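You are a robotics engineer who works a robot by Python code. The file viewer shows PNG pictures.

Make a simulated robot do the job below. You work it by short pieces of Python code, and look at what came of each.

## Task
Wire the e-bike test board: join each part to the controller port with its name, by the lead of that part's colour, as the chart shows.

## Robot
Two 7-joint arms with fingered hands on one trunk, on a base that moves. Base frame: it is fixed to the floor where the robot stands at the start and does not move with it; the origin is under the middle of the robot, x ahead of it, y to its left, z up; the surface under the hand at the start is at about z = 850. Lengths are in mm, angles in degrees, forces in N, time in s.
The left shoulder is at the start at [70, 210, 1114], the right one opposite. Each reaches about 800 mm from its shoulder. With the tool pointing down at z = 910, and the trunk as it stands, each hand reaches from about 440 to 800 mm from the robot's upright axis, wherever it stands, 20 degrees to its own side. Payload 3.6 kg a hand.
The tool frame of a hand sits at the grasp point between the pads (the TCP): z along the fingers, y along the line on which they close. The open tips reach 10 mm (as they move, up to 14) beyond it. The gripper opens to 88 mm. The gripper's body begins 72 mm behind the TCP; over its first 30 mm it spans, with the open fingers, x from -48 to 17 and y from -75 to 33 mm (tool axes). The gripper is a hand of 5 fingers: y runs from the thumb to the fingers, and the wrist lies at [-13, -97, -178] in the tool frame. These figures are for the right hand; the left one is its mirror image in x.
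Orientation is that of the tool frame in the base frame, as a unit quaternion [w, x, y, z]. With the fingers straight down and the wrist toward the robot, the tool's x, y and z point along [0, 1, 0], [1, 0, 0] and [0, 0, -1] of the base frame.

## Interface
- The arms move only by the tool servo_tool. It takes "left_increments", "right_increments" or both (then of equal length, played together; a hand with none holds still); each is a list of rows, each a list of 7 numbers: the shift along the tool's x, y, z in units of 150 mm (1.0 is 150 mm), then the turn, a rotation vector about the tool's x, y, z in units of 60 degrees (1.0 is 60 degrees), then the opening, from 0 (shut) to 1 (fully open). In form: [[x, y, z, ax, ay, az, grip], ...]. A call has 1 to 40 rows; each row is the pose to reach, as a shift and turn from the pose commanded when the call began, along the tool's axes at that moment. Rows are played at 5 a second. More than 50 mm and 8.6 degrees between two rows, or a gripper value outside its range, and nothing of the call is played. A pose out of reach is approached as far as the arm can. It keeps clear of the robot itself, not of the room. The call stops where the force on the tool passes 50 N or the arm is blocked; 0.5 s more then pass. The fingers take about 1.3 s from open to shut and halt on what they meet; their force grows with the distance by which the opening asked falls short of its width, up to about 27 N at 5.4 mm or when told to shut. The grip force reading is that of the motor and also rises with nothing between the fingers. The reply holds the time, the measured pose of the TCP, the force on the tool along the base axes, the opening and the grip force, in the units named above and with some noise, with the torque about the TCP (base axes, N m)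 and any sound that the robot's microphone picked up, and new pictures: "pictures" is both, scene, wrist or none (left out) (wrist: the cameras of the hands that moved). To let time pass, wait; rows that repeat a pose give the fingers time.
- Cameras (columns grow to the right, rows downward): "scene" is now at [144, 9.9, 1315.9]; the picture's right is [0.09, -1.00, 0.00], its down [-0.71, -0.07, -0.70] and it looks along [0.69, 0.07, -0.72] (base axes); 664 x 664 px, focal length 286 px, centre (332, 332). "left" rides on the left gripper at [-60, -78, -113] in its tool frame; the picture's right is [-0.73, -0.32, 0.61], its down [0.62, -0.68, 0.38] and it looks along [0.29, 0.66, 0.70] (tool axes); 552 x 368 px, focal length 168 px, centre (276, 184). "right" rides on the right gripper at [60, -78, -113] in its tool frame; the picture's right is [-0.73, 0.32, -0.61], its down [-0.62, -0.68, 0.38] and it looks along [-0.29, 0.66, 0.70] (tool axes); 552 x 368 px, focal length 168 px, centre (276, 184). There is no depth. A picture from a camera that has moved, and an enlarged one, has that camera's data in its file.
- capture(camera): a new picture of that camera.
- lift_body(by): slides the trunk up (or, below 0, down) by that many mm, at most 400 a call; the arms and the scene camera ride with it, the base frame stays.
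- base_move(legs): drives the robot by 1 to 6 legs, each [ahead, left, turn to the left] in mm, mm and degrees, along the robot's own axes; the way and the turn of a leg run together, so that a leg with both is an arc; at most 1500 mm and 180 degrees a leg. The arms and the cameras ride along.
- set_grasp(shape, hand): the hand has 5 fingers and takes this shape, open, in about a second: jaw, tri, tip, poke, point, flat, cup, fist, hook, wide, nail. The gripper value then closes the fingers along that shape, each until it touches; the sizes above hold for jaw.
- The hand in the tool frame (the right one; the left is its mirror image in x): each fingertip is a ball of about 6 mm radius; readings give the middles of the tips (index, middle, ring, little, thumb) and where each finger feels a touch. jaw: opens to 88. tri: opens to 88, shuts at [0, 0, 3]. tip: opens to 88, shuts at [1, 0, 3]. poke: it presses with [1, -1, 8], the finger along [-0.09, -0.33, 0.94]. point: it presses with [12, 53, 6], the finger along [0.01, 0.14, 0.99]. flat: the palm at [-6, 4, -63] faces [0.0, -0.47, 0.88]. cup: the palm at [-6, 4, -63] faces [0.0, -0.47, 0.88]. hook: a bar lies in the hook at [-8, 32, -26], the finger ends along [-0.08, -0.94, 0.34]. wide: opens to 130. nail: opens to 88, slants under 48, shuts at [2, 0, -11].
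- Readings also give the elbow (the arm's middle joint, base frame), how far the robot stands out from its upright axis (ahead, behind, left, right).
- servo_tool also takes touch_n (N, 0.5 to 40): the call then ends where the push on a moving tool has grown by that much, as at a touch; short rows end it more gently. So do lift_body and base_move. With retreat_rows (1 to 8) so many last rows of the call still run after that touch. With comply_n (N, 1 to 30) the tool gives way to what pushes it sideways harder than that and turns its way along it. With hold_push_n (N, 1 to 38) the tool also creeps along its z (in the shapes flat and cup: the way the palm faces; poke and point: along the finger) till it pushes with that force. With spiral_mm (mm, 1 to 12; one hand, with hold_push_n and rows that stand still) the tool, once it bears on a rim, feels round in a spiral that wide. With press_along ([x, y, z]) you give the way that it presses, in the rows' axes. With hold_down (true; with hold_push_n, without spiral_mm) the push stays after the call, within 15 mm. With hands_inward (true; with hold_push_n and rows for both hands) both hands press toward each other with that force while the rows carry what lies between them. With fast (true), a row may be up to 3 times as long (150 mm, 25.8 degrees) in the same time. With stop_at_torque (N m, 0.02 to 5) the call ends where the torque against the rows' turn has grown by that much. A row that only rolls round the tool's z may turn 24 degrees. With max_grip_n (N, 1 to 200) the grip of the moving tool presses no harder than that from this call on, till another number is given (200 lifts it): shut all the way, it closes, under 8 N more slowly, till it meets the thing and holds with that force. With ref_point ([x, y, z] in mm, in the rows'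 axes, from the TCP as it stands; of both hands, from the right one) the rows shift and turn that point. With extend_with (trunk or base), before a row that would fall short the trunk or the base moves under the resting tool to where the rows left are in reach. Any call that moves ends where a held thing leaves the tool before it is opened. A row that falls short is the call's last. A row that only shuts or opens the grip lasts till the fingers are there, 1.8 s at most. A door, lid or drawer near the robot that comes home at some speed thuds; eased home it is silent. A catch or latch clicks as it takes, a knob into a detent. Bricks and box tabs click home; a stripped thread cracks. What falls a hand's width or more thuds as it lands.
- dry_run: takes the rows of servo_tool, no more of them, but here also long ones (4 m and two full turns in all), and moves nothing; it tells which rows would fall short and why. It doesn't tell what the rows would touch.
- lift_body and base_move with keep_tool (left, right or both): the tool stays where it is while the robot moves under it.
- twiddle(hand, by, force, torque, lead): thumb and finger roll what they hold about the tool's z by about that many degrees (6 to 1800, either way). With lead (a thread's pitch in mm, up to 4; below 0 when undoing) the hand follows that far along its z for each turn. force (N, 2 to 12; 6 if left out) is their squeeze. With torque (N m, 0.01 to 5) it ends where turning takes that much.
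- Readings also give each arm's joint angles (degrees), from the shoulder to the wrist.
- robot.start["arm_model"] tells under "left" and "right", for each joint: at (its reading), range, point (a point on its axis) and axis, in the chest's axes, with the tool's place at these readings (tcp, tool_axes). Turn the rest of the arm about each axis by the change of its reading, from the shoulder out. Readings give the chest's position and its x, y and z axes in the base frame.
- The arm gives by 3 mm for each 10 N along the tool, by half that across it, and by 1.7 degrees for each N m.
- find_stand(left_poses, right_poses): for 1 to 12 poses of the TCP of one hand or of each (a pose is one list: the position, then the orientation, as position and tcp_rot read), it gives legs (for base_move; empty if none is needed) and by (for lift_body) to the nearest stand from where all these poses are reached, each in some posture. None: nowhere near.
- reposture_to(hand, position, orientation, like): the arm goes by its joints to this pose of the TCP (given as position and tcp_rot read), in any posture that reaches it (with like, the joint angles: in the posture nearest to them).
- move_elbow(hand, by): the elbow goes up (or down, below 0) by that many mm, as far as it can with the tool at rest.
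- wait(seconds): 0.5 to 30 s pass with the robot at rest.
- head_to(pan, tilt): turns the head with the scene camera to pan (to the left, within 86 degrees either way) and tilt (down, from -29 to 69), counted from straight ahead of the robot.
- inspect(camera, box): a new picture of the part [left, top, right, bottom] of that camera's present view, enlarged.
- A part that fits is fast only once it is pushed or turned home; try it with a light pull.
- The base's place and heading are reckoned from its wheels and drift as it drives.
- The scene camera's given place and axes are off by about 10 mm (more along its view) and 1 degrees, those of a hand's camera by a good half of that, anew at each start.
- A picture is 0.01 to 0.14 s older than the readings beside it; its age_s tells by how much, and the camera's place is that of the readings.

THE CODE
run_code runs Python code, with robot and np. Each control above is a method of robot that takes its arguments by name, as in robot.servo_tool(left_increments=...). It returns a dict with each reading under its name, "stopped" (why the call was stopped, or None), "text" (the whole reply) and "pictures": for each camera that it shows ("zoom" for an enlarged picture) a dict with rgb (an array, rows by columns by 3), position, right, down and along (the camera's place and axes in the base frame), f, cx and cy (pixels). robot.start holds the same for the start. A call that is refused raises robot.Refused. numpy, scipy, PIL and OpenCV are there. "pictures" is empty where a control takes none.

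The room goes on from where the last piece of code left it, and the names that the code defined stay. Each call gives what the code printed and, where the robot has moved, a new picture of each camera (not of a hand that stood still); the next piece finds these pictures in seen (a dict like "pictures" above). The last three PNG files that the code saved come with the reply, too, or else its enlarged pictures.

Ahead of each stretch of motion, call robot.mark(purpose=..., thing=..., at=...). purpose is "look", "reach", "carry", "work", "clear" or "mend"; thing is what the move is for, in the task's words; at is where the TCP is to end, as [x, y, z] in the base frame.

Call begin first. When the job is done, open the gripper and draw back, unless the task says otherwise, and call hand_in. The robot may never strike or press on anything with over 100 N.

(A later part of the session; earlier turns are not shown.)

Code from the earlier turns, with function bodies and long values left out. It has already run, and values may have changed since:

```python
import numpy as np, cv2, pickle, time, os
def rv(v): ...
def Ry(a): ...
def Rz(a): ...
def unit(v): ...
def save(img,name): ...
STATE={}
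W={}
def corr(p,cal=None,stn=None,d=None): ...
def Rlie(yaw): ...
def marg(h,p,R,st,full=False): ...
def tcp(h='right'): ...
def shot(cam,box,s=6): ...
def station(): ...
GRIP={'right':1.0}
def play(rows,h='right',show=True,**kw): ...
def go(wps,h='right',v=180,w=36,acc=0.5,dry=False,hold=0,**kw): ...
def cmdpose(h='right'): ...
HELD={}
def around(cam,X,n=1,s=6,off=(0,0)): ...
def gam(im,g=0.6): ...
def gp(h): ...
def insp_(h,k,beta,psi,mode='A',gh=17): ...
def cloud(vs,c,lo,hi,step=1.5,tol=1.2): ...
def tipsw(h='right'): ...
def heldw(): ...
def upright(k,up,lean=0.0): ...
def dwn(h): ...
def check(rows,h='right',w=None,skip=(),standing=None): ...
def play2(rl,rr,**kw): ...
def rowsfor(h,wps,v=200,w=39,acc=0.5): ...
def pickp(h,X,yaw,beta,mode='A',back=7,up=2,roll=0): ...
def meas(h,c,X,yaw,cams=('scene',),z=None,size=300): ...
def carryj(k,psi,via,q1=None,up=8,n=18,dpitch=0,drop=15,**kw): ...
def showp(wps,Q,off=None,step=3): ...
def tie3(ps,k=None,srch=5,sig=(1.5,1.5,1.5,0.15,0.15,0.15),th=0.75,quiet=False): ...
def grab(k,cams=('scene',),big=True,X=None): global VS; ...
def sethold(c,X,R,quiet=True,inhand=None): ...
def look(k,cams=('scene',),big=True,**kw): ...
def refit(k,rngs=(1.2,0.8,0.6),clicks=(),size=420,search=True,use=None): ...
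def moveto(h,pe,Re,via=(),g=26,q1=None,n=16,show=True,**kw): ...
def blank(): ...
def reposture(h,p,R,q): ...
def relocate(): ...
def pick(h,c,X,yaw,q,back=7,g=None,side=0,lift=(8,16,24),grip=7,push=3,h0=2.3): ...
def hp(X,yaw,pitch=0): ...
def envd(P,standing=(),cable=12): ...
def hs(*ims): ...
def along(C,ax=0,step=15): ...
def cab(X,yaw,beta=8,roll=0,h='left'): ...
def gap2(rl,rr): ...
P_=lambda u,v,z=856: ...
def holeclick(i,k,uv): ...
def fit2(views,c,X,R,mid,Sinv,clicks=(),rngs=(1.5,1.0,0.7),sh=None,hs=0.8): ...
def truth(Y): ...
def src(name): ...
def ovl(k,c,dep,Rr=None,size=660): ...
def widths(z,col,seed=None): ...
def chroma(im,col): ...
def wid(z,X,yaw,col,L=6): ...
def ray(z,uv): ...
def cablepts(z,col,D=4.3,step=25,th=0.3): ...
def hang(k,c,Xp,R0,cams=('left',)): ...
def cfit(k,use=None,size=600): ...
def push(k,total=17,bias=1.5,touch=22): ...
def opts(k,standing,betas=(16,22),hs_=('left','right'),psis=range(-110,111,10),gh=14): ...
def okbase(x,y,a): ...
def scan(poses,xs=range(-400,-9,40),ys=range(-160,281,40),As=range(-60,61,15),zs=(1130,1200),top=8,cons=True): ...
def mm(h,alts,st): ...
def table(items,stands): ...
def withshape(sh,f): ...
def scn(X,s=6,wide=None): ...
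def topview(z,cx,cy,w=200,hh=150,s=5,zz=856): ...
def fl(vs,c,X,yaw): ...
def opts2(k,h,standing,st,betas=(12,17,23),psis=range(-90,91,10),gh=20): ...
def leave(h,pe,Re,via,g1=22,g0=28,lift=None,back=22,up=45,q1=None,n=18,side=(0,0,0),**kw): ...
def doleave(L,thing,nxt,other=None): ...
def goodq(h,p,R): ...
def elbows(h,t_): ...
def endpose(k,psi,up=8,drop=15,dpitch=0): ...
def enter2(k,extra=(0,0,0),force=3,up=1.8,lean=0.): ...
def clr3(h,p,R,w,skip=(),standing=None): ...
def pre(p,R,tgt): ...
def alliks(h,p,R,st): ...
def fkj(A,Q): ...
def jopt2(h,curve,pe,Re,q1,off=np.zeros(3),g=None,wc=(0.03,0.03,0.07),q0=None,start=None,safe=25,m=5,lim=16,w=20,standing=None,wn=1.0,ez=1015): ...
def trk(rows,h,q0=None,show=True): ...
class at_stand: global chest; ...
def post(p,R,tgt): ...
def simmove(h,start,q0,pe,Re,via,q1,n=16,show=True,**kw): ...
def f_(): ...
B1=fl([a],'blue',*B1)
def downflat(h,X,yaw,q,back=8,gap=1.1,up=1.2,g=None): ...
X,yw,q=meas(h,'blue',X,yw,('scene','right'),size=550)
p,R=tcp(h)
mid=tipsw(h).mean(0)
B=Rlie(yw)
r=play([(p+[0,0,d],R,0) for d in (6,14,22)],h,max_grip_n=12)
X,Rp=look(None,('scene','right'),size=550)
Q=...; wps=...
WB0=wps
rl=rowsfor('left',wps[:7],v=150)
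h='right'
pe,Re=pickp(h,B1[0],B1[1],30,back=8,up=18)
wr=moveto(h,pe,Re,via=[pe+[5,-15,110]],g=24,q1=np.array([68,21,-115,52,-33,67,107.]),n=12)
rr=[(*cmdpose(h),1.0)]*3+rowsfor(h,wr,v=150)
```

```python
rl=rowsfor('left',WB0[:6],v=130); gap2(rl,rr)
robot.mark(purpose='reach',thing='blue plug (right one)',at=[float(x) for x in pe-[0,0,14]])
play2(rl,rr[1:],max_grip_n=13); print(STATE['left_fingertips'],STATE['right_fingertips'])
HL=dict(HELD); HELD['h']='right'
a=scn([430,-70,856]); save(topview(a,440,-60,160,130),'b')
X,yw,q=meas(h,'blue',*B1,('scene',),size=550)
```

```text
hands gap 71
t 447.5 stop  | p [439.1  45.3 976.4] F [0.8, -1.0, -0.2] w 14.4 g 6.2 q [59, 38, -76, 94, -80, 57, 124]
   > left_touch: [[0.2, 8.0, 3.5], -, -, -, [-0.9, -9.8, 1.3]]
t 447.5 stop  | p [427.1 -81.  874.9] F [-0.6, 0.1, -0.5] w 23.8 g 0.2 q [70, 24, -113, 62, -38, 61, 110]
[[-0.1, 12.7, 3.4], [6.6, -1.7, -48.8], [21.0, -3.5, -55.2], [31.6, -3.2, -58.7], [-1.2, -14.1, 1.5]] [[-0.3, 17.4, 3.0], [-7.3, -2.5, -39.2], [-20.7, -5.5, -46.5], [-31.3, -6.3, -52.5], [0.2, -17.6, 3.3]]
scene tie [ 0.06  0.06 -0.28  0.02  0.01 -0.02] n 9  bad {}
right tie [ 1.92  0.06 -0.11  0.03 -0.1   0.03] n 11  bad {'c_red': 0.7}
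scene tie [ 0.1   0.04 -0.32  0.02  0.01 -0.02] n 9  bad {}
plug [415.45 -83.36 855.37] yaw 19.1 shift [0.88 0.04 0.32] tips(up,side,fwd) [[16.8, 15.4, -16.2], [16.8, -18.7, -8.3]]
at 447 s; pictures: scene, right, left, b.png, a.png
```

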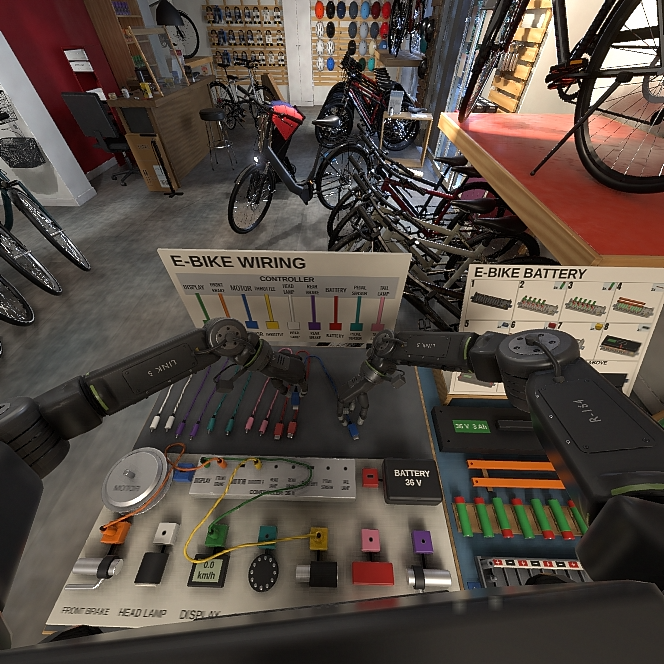

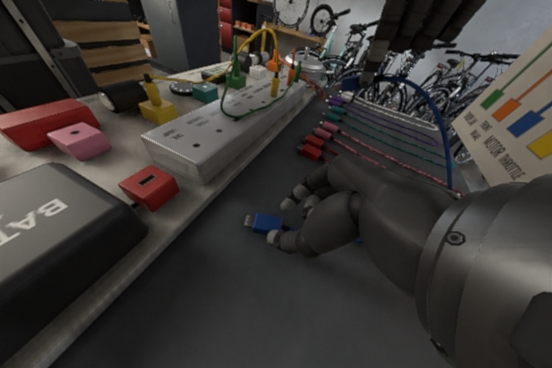

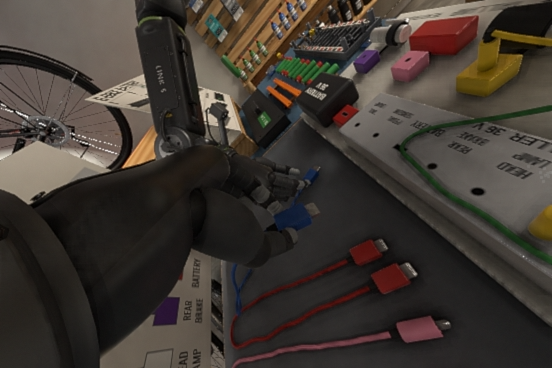

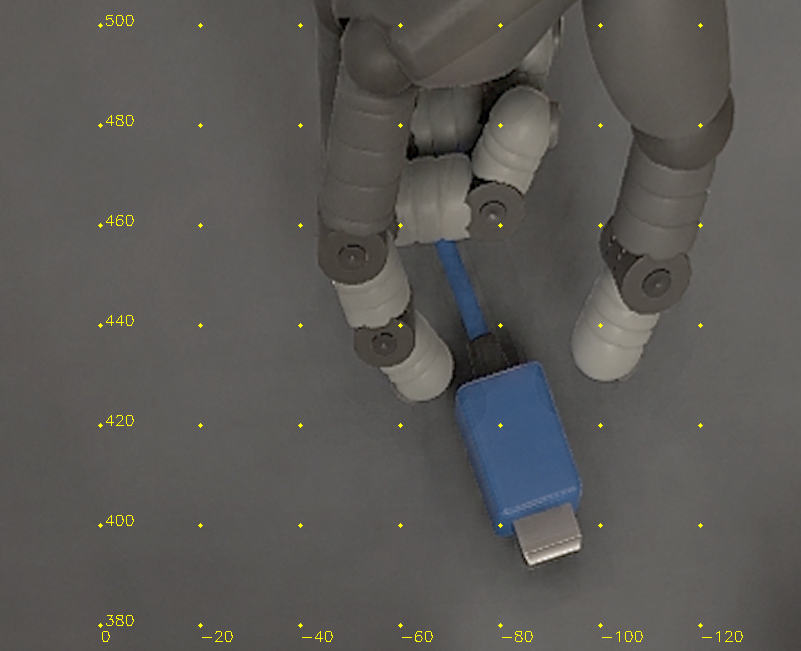

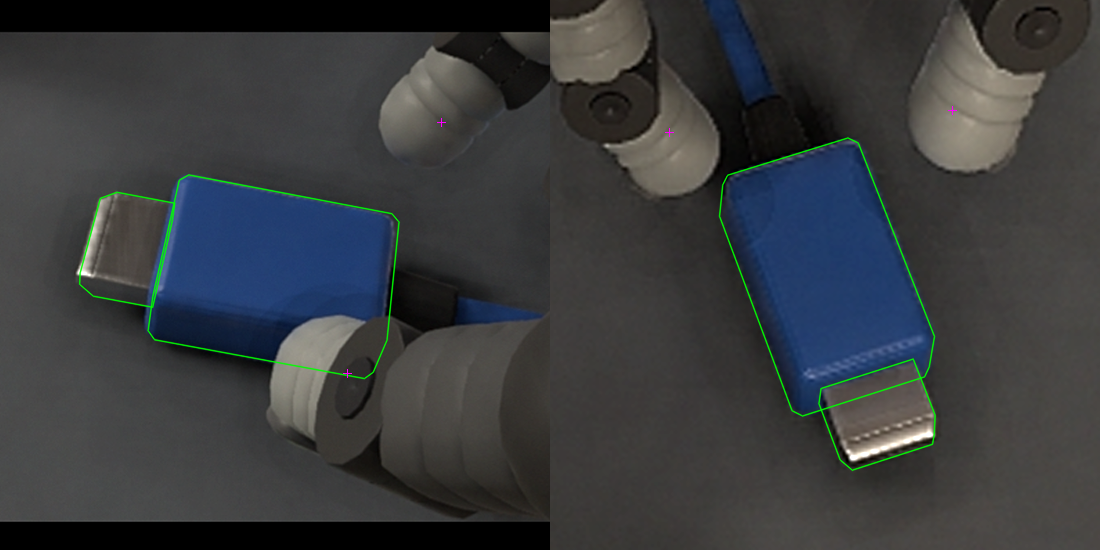

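```python
def downflat(h,X,yaw,q,back=8,gap=None,up=0.5,g=None,dry=False):
    p,R=tcp(h); B=Rlie(yaw); m=q.mean(0); mid=tipsw(h).mean(0); d=q[0]-q[1]; sg=np.sign(d[1])
    cur=B@d; want=B@np.array([0,d[1],0.]); ax=np.cross(unit(cur),unit(want)); Q=rv(ax); R2=Q@R; half=np.linalg.norm(d)/2
    side=-m[1] if gap is None else sg*(15+gap-half)-m[1]; lat=B@np.array([0,side,-back-m[2]]); p2=mid+Q@(p-mid)+lat; dz=m[0]-up; G=GRIP[h] if g is None else g/88
    k=int(np.ceil(np.degrees(np.linalg.norm(ax))/7)); n=max(2,int(np.ceil((dz-2)/4)))
    rows=[(p+(p2-p)*(i+1)/k-[0,0,2*(i+1)/k],rv(ax*(i+1)/k)@R,G) for i in range(k)]+[(p2-[0,0,2+(dz-2)*(i+1)/n],R2,G) for i in range(n)]
    print('turn',np.degrees(ax),'lat',lat); t_=trk(rows,h)
    if dry or min(x[2] for x in t_)<4: return None
    r=play(rows,h,touch_n=2.0); print('   went down %.1f of %.1f'%(p2[2]-tcp(h)[0][2],dz)); return r
def pinchflat(h,c,yw,back=8):
    p,R=tcp(h); r=play([(p,R,0)]*2,h,hold_push_n=2.5,press_along=dwn(h),max_grip_n=8); print(r[h+'_fingertips'])
    HELD['h']=h; HELD['h0']=3.3; p,R=tcp(h); mid=tipsw(h).mean(0); B=Rlie(yw); sethold(c,mid-B@np.array([3.3,0,-back]),B)
    r=play([(p+[0,0,d],R,0) for d in (6,14,22)],h,max_grip_n=12); print(r[h+'_fingertips']); return r
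r=downflat(h,X,yw,q,back=7)
X,yw,q=meas(h,'blue',X,yw,('scene',),size=550)
```

```text
turn [-0.06 -0.02 12.86] lat [-5.54 -0.13  0.  ]
rows 6 err 0.0 margins [14, 10, 10, 10, 10, 10] end [68, 16, -115, 50, -38, 71, 100] min elbow z 1179 max step 4
t 449.5 stop stopped in row 6 (right hand): the force on the tool changed by as much as  | p [421.5 -81.5 859.9] F [-0.3, 1.4, 1.0] w 24.6 g 0.0 q [68, 17, -114, 52, -40, 71, 102]
   > right_touch: [-, -, -, -, [-5.1, -20.2, 10.1]]
   went down 15.0 of 16.3
right tie [2.77 1.79 0.15 0.07 0.01 0.05] n 6  bad {'c_red': 1.5}
scene tie [ 0.06  0.06 -0.31  0.02  0.01 -0.02] n 9  bad {}
plug [415.55 -83.51 855.6 ] yaw 19.1 shift [0.65 0.23 0.22] tips(up,side,fwd) [[2.6, 18.5, -7.0], [2.7, -16.5, -6.8]]
at 449 s; pictures: scene, right, a.png
```

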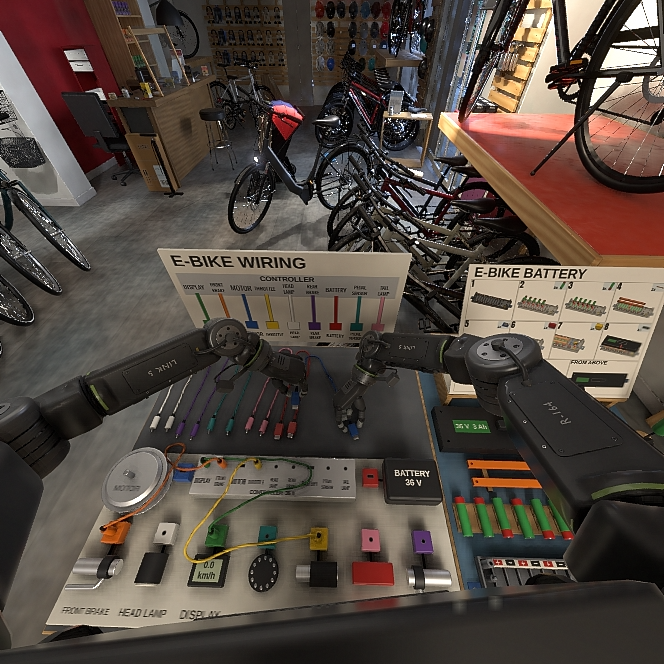

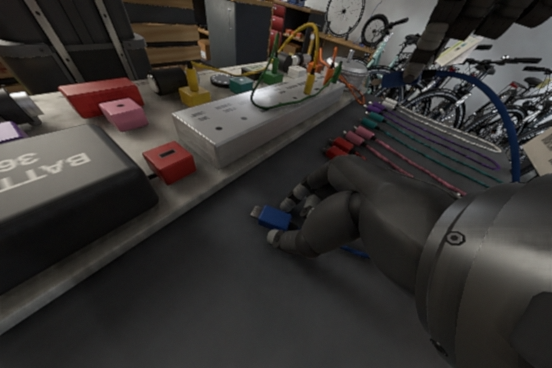

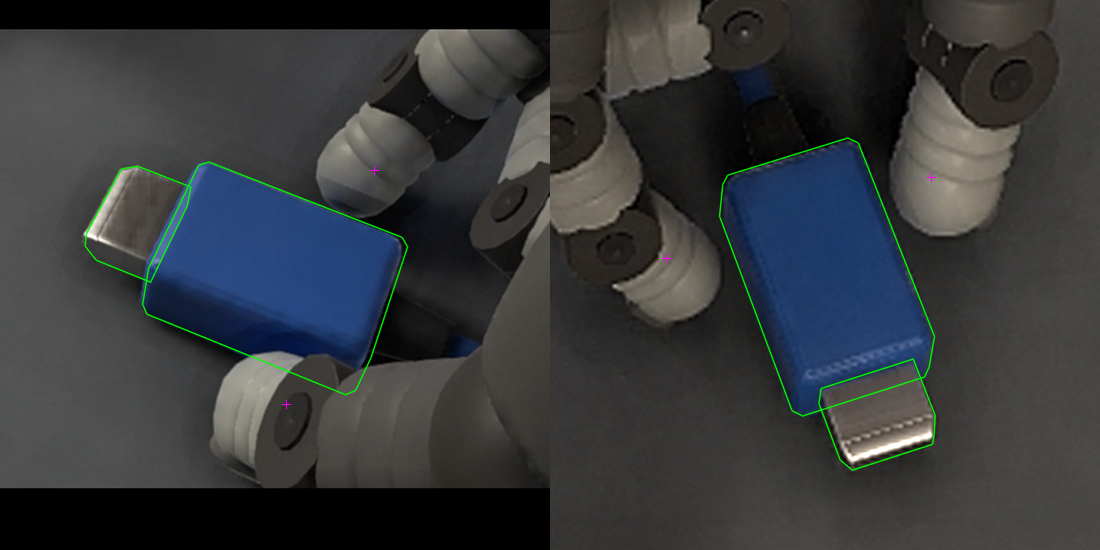

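```python
r=pinchflat(h,'blue',yw,back=6.5)
X,Rp=look(None,('scene',),size=550); HR=dict(HELD)
```

```text
t 451.7 stop  | p [421.4 -80.7 860.8] F [0.7, -1.0, 2.4] w 13.4 g 7.6 q [68, 17, -114, 52, -40, 71, 102]
   > right_touch: [[-0.5, 10.1, 4.7], -, -, -, [-0.2, -8.3, 3.1]]
[[-0.5, 13.2, 2.8], [-6.5, -1.5, -48.4], [-21.1, -4.4, -53.5], [-31.1, -4.3, -60.0], [0.9, -13.5, 1.7]]
t 452.9 stop  | p [422.8 -81.5 882.3] F [-0.2, 0.5, -0.1] w 12.2 g 5.5 q [71, 19, -114, 57, -40, 70, 104]
   > right_touch: [[-0.3, 9.3, 4.2], -, -, -, [-0.2, -8.8, 2.9]]
[[0.0, 12.5, 3.4], [-6.5, -1.5, -48.4], [-20.8, -4.6, -54.2], [-31.1, -4.3, -60.0], [-0.1, -13.1, 3.1]]
right tie [ 1.07  1.19 -1.37  0.01 -0.   -0.07] n 7  bad {'c_red': 0.7}
scene tie [ 0.06  0.04 -0.33  0.02  0.01 -0.02] n 8  bad {}
pts [('r', 0, 37), ('r', 1, 24), ('s', 0, 25), ('s', 1, 4)] shift [ 0.09 -0.18  0.31] sd tip [0.23 0.2  0.62] sd ang [0.69 1.6 ]
held: pitch 33.3 skew -1.1 pinch (h,side,fwd) [ 2.37 -0.56 -8.15]
at 453 s; pictures: scene, right, a.png
```

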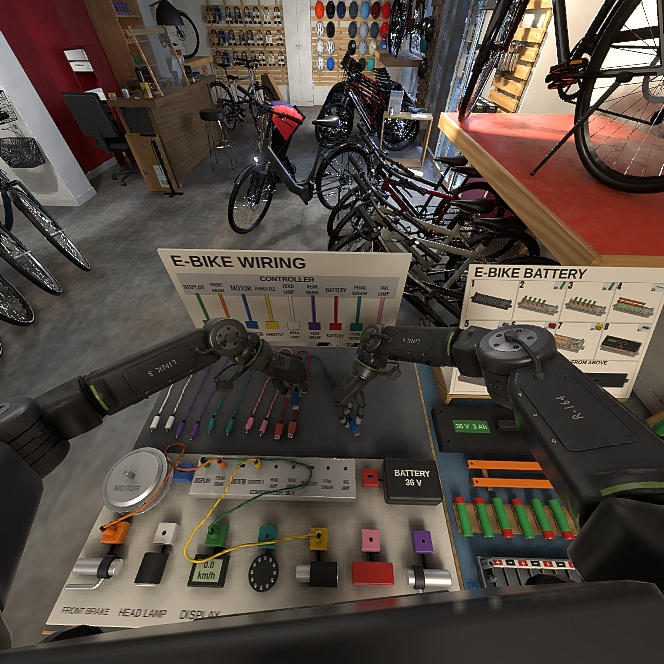

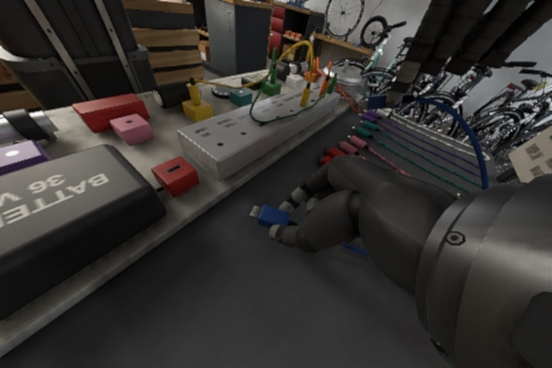

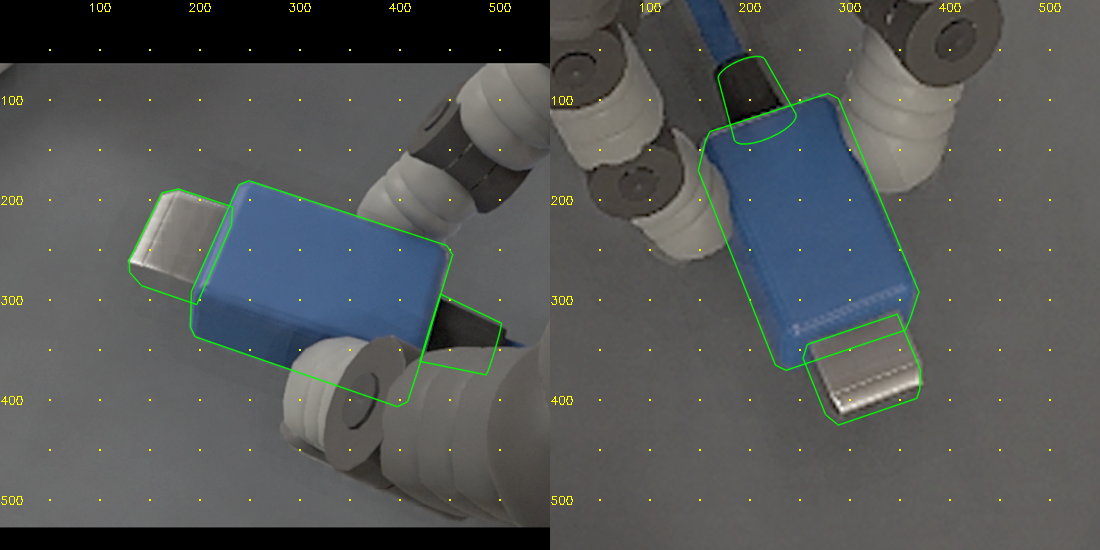

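```python
HELD.clear(); HELD.update(HL); X,Rp=look(None,('scene',),size=450); HL=dict(HELD)
W['tmp']=W['p_blue']+[6,0,0]
wl,Q=carryj('tmp',0,[[440,130,990],[390,235,1020]],q1=np.array([7,95,-63,122,32,22,-46.]),up=45,drop=10,wc=(0.05,0.05,0.08),n=14); showp(wl,Q,None,2)
rl=rowsfor('left',wl,v=140); check(rl,'left'); t_=trk(rl,'left')
pe,Re=pickp('right',[485,105,975],-12,8); print(marg('right',pe,Re,station()))
wr=moveto('right',pe,Re,via=[[440,-60,960]],g=0,q1=np.array([60,45,-95,88,-26,43,79.]),n=12)
rr=rowsfor('right',wr,v=110); check(rr,'right'); t_=trk(rr,'right'); gap2(rl,rr)
```

```text
left tie [ 2.36  2.25  0.77 -0.03  0.13  0.06] n 13  bad {}
scene tie [ 0.06  0.07 -0.32  0.02  0.01 -0.03] n 8  bad {}
pts [('l', 0, 44), ('l', 1, 30), ('s', 0, 20), ('s', 1, 20)] shift [ 0.24 -0.66 -0.88] sd tip [0.3  0.18 0.51] sd ang [0.56 1.41]
held: pitch 28.6 skew -0.7 pinch (h,side,fwd) [ 3.83  0.02 -8.41]
   [433.  87. 977.] z [ 0.2 -0.2 -1. ] [56, 47, -72, 100, -78, 53, 112]
   [425. 125. 986.] z [ 0.3 -0.2 -0.9] [50, 56, -68, 106, -72, 49, 96]
   [411. 163. 994.] z [ 0.5 -0.3 -0.8] [42, 65, -62, 109, -62, 45, 75]
   [388. 204. 996.] z [ 0.6 -0.4 -0.7] [29, 75, -54, 111, -44, 41, 48]
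   [362. 238. 994.] z [ 0.7 -0.4 -0.6] [14, 84, -49, 113, -19, 37, 15]
   [339. 259. 981.] z [ 0.8 -0.3 -0.5] [3, 90, -51, 115, 11, 34, -24]
   [312. 278. 963.] z [ 0.9 -0.1 -0.5] [1, 94, -60, 121, 44, 29, -65]
rows 14 clear [(29.8, 'p_orange', 69, 13), (57.2, 'c_green', 0, 9), (66.9, 'axle', 69, 8)] | dry: every row is in reach 
rows 14 err 0.0 margins [24, 26, 29, 32, 34, 34, 33, 32, 31, 29, 27, 25, 24, 25] end [-1, 93, -58, 119, 44, 29, -65] min elbow z 1176 max step 27
34
   [445. -35. 939.] z [-0.4 -0.1 -0.9] [81, 22, -114, 71, -42, 56, 120]
   [469.  32. 966.] z [-0.3 -0.  -1. ] [86, 17, -116, 74, -46, 42, 135]
   [493. 104. 979.] z [-0.1  0.  -1. ] [91, 6, -122, 71, -50, 28, 151]
rows 13 clear [(27.8, 'table', 0, 0), (75.4, 'chart', 68, 4)] | dry: every row is in reach 
rows 13 err 0.0 margins [11, 14, 18, 22, 26, 31, 32, 31, 30, 29, 25, 22, 21] end [91, 6, -122, 71, -50, 28, 151] min elbow z 1198 max step 4
hands gap 67
at 453 s; pictures: scene, a.png
```

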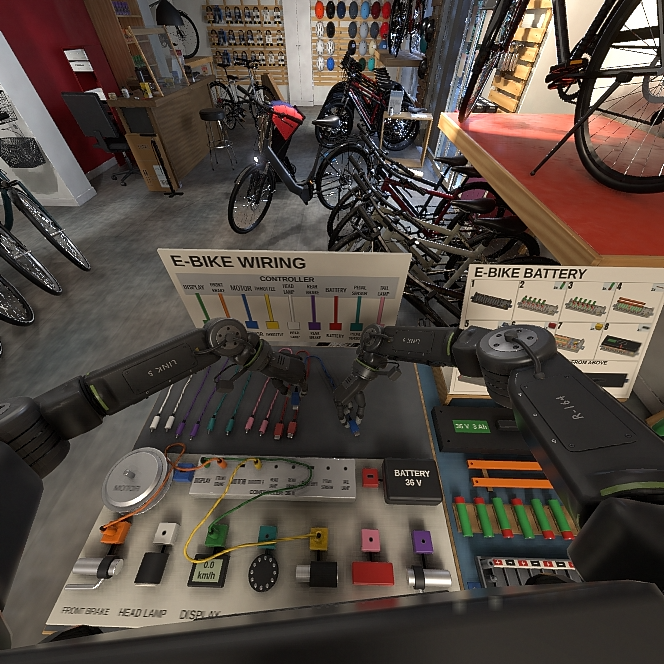

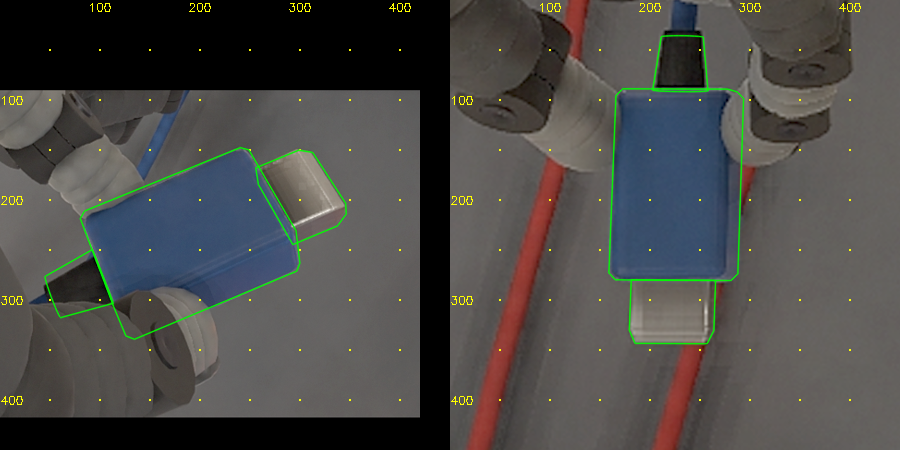

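```python
wl,Q=carryj('tmp',0,[[440,130,990],[390,235,1020]],q1=np.array([7,95,-63,122,32,22,-46.]),up=45,drop=10,wc=(0.05,0.05,0.08),n=14,dpitch=4); print(wl[-1][1][:,2])
rl=rowsfor('left',wl,v=140,w=34); t_=trk(rl,'left'); gap2(rl,rr)
robot.mark(purpose='carry',thing='blue lead, one plug to the MOTOR socket',at=[float(x) for x in rl[-1][0]])
play2(rl,rr,max_grip_n=18); print(STATE['left_fingertips'],STATE['right_fingertips'])
X,Rp=look('p_blue',('scene','right'),size=550); HL=dict(HELD)
```

```text
[ 0.84 -0.07 -0.54]
rows 14 err 0.0 margins [24, 26, 29, 31, 34, 34, 33, 32, 31, 29, 26, 24, 23, 24] end [3, 94, -60, 120, 39, 25, -57] min elbow z 1176 max step 25
hands gap 67
t 456.9 stop  | p [307.5 276.7 960.2] F [0.4, -0.6, -0.7] w 12.6 g 8.3 q [-1, 93, -57, 120, 39, 25, -56]
   > left_touch: [[-0.3, 7.8, 3.0], -, -, -, [-1.4, -9.8, 2.8]]
t 456.9 stop  | p [491.3 104.9 979.8] F [0.8, 0.7, -0.5] w 12.2 g 8.4 q [91, 7, -122, 72, -50, 27, 151]
   > right_touch: [[0.6, 10.2, 4.0], -, -, -, [0.9, -7.6, 1.8]]
[[-0.5, 12.7, 3.5], [6.5, -2.6, -51.0], [21.0, -3.5, -55.2], [31.6, -3.2, -58.7], [-1.0, -13.9, 1.5]] [[1.2, 13.5, 4.6], [-7.1, -1.8, -50.6], [-20.8, -4.6, -54.2], [-31.1, -4.3, -60.0], [0.1, -11.5, 2.5]]
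left tie [ 0.88  2.85 -0.48 -0.13  0.14 -0.07] n 10 hole bad {}
scene tie [ 0.04  0.08 -0.12  0.01  0.   -0.03] n 7  bad {}
right tie [ 1.93  1.02 -0.    0.06 -0.05 -0.03] n 13 hole bad {}
pts [('l', 0, 47), ('l', 1, 35), ('s', 0, 10), ('r', 0, 35), ('r', 1, 10)] shift [ 1.94 -1.21 -0.41] sd tip [0.23 0.39 0.22] sd ang [0.65 0.54]
held: pitch 20.3 skew -0.8 pinch (h,side,fwd) [ 4.73 -0.25 -8.09]
TIP-HOLE [ 1.35  1.68 42.25] lean xy deg [-12.45   0.47] wide [0.02 1.   0.  ]
at 457 s; pictures: scene, right, left, a.png
```

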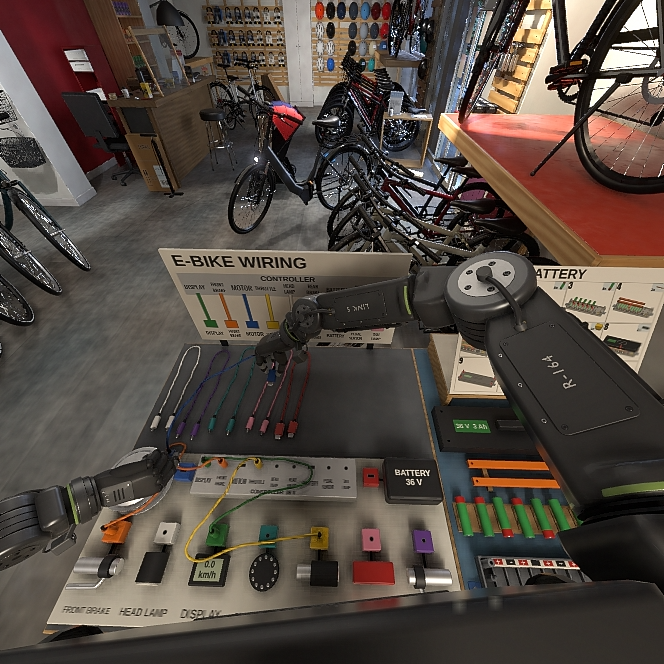

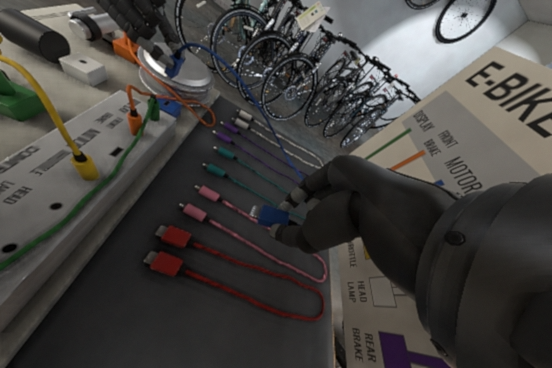

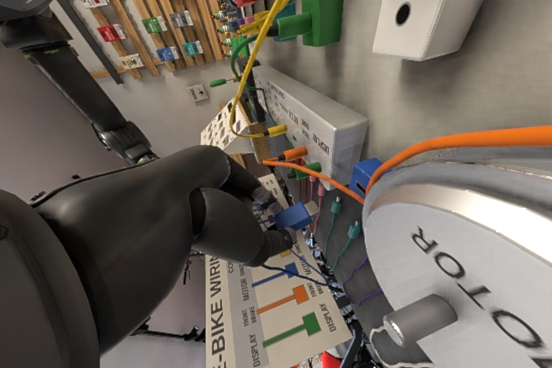

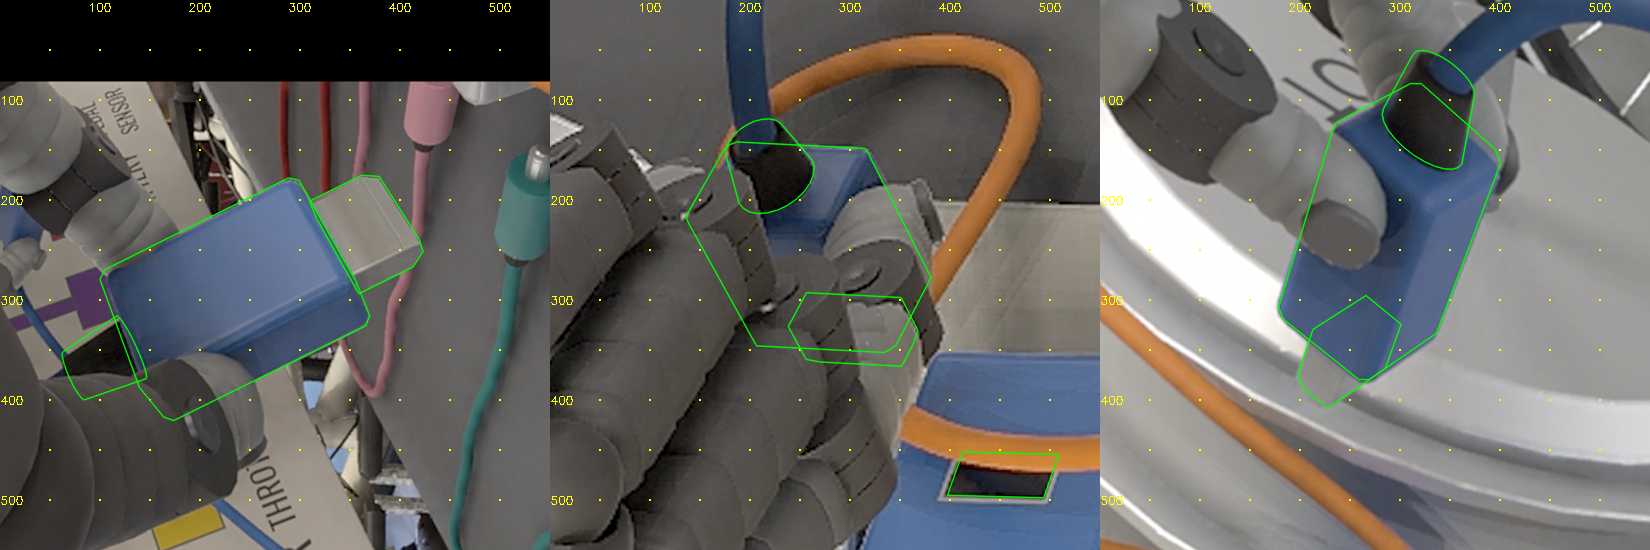

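```python
a=scn([310,275,900],6); z=around('right',[310,275,900],1,5); zw=shot('right',[0,0,552,368],2.5); tie3([z,zw],'p_blue'); z=corr(z)
zl=corr(around('left',[306,275,900],1,3))
C=cloud([a,z],'orange',[280,240,875],[345,310,945],step=1,tol=0.0); print(along(C,1,6))
save(hs(gam(a['rgb']),gam(z['rgb']),gam(zl['rgb'])),'a')
for be in (20,24,28,32): print(be,clr3('left',*insp_('left','p_blue',be,0,gh=21),14,skip=('p_blue',)))
```

```text
scene tie [ 0.04  0.12 -0.17  0.01  0.01 -0.03] n 7  bad {}
right tie [ 1.91  1.   -0.01  0.06 -0.05 -0.03] n 13 hole bad {}
[[301, 241, 916], [300, 246, 913], [291, 252, 941], [294, 258, 934], [302, 258, 905], [297, 264, 927], [303, 264, 902], [299, 270, 921], [304, 270, 898], [302, 276, 914], [305, 276, 895], [340, 276, 912], [344, 276, 915], [307, 282, 892], [306, 281, 907], [335, 282, 904], [340, 281, 908], [309, 288, 889], [329, 288, 897], [333, 287, 899], [338, 288, 889], [342, 289, 886], [331, 294, 885], [339, 294, 881], [344, 294, 878], [335, 300, 877], [341, 299, 875]]
20 [(-15.8, 'fbrake', 69), (-2.4, 'motor', 16), (1.1, 'b_orange', 69)]
24 [(-6.5, 'fbrake', 69), (-1.7, 'motor', 16), (7.2, 'b_orange', 69)]
28 [(-1.0, 'motor', 16), (3.2, 'fbrake', 69), (9.0, 'ctrl', 4)]
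32 [(-0.4, 'motor', 16), (9.5, 'ctrl', 4), (9.9, 'p_orange', 69)]
at 457 s; pictures: a.png
```

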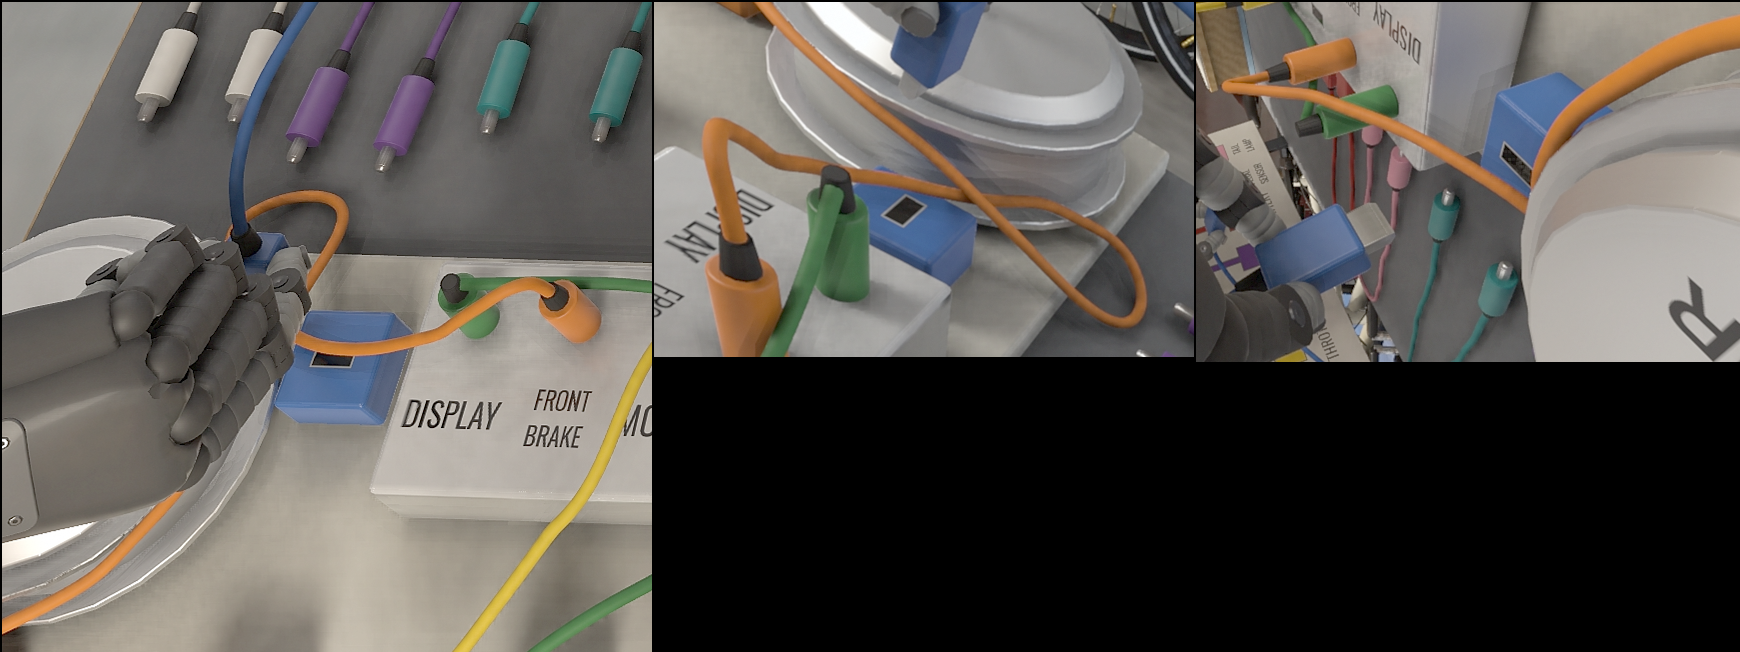

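```python
h='left'
def leanpose(k,beta,tip):
    """hand at pitch beta (psi 0), plug's wide side along y and unskewed, blade tip at W[k]+tip"""
    pu,Ru=upright(k,0); b0=np.degrees(np.arctan2(-Ru[2,2],np.hypot(*Ru[:2,2]))); R2=Ry(beta-b0)@Ru; t=HELD['X']+23.2*HELD['R'][:,2]
    return W[k]+np.array(tip,float)-R2@t,R2
pa,Ra=leanpose('p_blue',29,[8.7,0,22]); pb,_=leanpose('p_blue',29,[8.7,0,2.5]); pc_,_=leanpose('p_blue',29,[0,0,2.0])
print(clr3(h,pb,Ra,14,skip=('p_blue',)),(Ra@HELD['R'])[:,2])
robot.mark(purpose='carry',thing='blue plug to the MOTOR socket, past the orange cable',at=[float(x) for x in pc_])
go([(pa,Ra,0,70),(pb,Ra,0,50),(pc_,Ra,0,20)],h,w=20,acc=0.2,max_grip_n=18)
X,Rp=look('p_blue',('scene','right'),size=600); HL=dict(HELD)
```

```text
[(-1.3, 'p_orange', 69), (10.8, 'motor', 18), (17.0, 'c_green', 4)] [-0.15 -0.   -0.99]
t 458.7 stop  | p [303.7 275.  919.5] F [-0.7, 0.4, 0.1] w 12.6 g 7.8 q [-3, 86, -59, 114, 42, 28, -66]
   > left_touch: [[0.7, 7.6, 3.2], -, -, -, [0.4, -9.6, 2.7]]
left tie [ 1.25  2.05 -2.85 -0.09 -0.08 -0.02] n 11  bad {}
scene tie [-0.    0.05 -0.07  0.    0.01 -0.02] n 7  bad {}
right tie [ 1.95  0.98 -0.02  0.07 -0.05 -0.03] n 12  bad {}
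pts [('l', 0, 38), ('l', 1, 5), ('s', 0, 10), ('r', 0, 23), ('r', 1, 3)] shift [ 2.16 -0.72  0.03] sd tip [0.47 0.45 0.27] sd ang [0.87 0.96]
held: pitch 30.6 skew 0.7 pinch (h,side,fwd) [ 4.22 -0.04 -7.68]
TIP-HOLE [ 4.96 -2.47  2.82] lean xy deg [ 1.55 -1.89] wide [ 0.01  1.   -0.03]
at 459 s; pictures: scene, left, a.png
```

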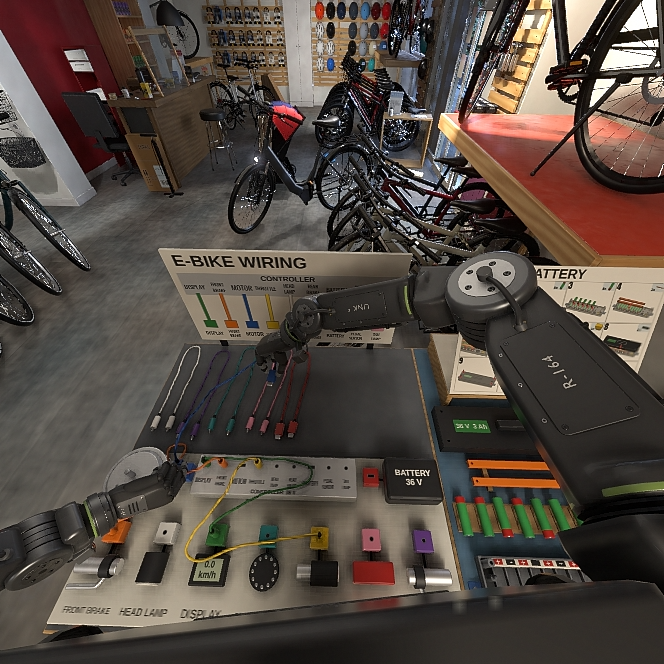

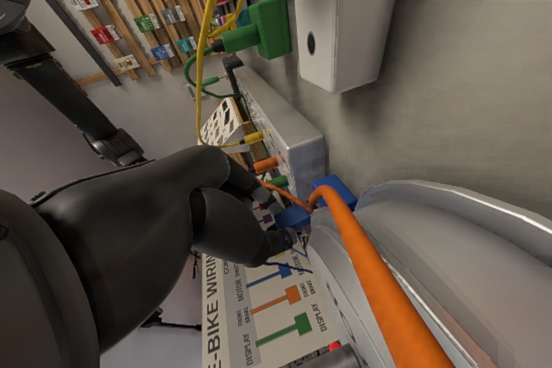

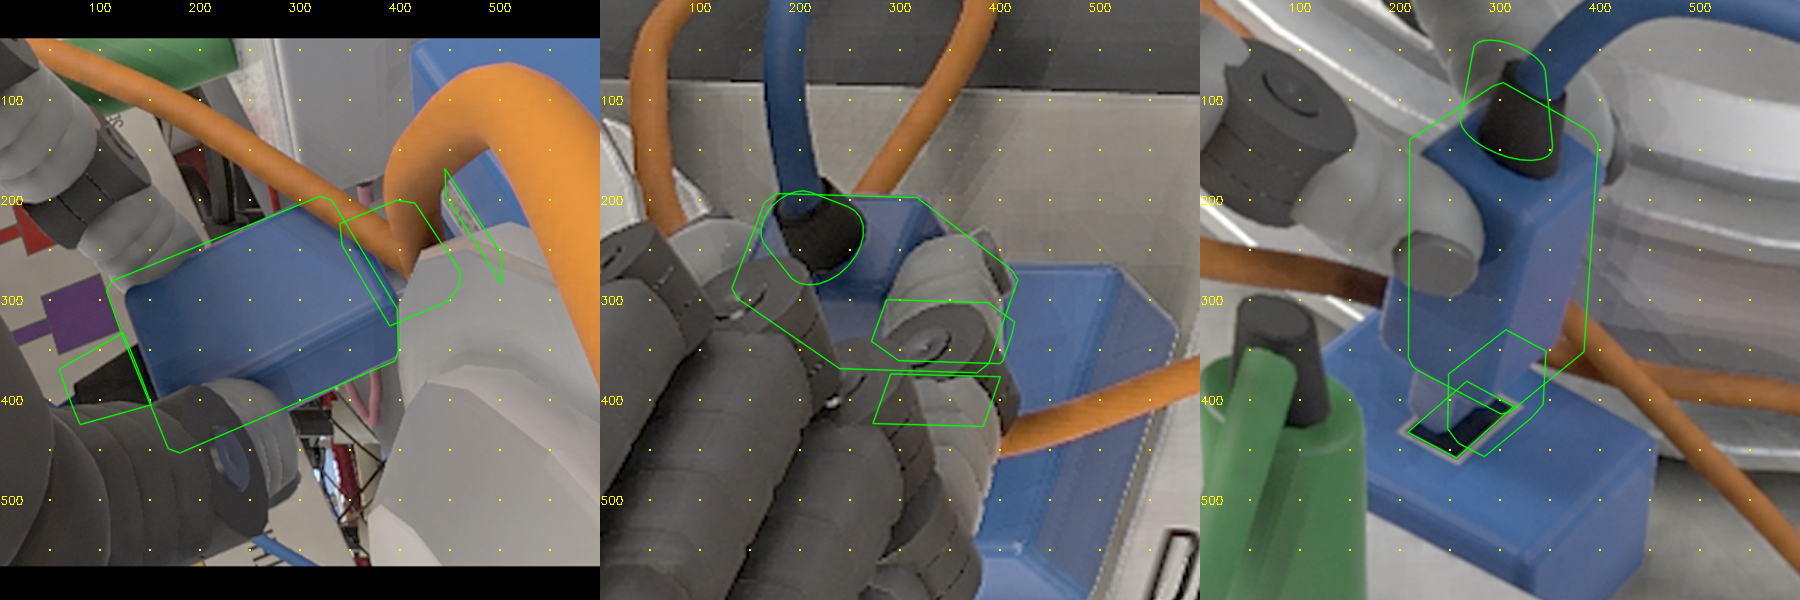

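```python
X,Rp=refit('p_blue',search=False,size=600); HL=dict(HELD)
```

```text
pts [('l', 0, 39), ('l', 1, 15), ('s', 0, 7), ('r', 0, 38), ('r', 1, 13)] shift [ 1.61 -0.46  0.07] sd tip [0.22 0.4  0.25] sd ang [0.75 0.52]
held: pitch 20.5 skew -0.8 pinch (h,side,fwd) [ 4.75 -0.56 -8.61]
TIP-HOLE [-0.66 -0.67  1.43] lean xy deg [-8.44  0.13] wide [ 0.03  1.   -0.  ]
at 459 s; pictures: a.png
```

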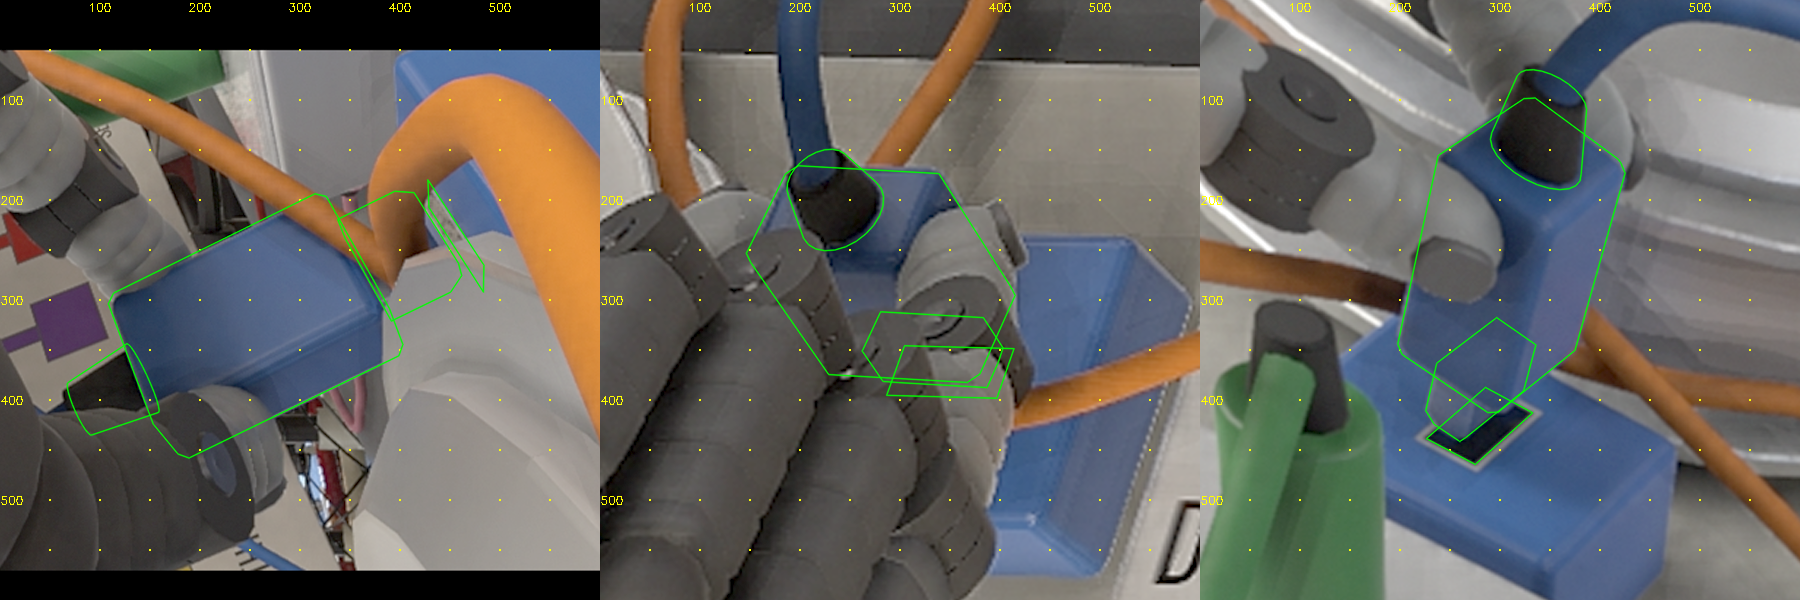

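```python
p,R=tcp(h); Xw,Rw=heldw(); tip=Xw+23.2*Rw[:,2]; Q=Rz(1.2); R2=Q@R; p2=tip+Q@(p-tip)+[0.7,0.6,0]
robot.mark(purpose='work',thing='blue plug into the MOTOR socket',at=[float(x) for x in p2+[-4.5,0,-11]])
r=play([(p2+d,R2,0) for d in ([0,0,-0.5],[0,0,-2.2],[-0.3,0,-3.6],[-2.2,0,-4.4],[-4.3,0,-5.2],[-4.4,0,-7],[-4.4,0,-9])],h,touch_n=3,max_grip_n=14); print(tcp(h)[0]-p2)
def look2(k,cams,dlean=0,**kw):
    Q=rv(np.radians([0,0,0])); Rin=HELD['Rin']; c_=gp(HELD['h']); ax=np.array([0,1.,0])*np.radians(dlean)
    p,Rt=tcp(HELD['h']); Q=Rt.T@Ry(dlean)@Rt; HELD['X0'],HELD['R0']=c_+Q@(HELD['Xin']-c_),Q@Rin; grab(k,cams); return refit(k,search=False,**kw)
X,Rp=look2('p_blue',('scene','right'),dlean=-7,size=600); HL=dict(HELD)
```

```text
t 460.8 stop stopped in row 6 (left hand): the force on the tool changed by as much as w | p [300.9 275.6 915.9] F [0.9, 0.0, 1.8] w 13.0 g 9.3 q [-4, 85, -58, 113, 44, 29, -69]
   > left_touch: [[-0.3, 8.5, 3.5], -, -, -, [-0.1, -8.7, 2.6]]
[-3.54  0.04 -3.6 ]
left tie [ 0.55  1.52 -1.14 -0.13 -0.05  0.  ] n 11  bad {}
scene tie [ 0.03  0.1  -0.14  0.01  0.01 -0.04] n 7  bad {}
right tie [ 1.94  0.91 -0.02  0.07 -0.05 -0.03] n 12  bad {}
pts [('l', 0, 33), ('l', 1, 7), ('s', 0, 6), ('r', 0, 36), ('r', 1, 13)] shift [ 1.35 -0.38  0.01] sd tip [0.25 0.42 0.29] sd ang [0.81 0.57]
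held: pitch 26.7 skew -3.2 pinch (h,side,fwd) [ 5.05 -0.91 -8.41]
TIP-HOLE [ 0.3   0.68 -2.23] lean xy deg [-2.28  2.01] wide [-0.01  1.    0.04]
at 461 s; pictures: scene, left, a.png
```

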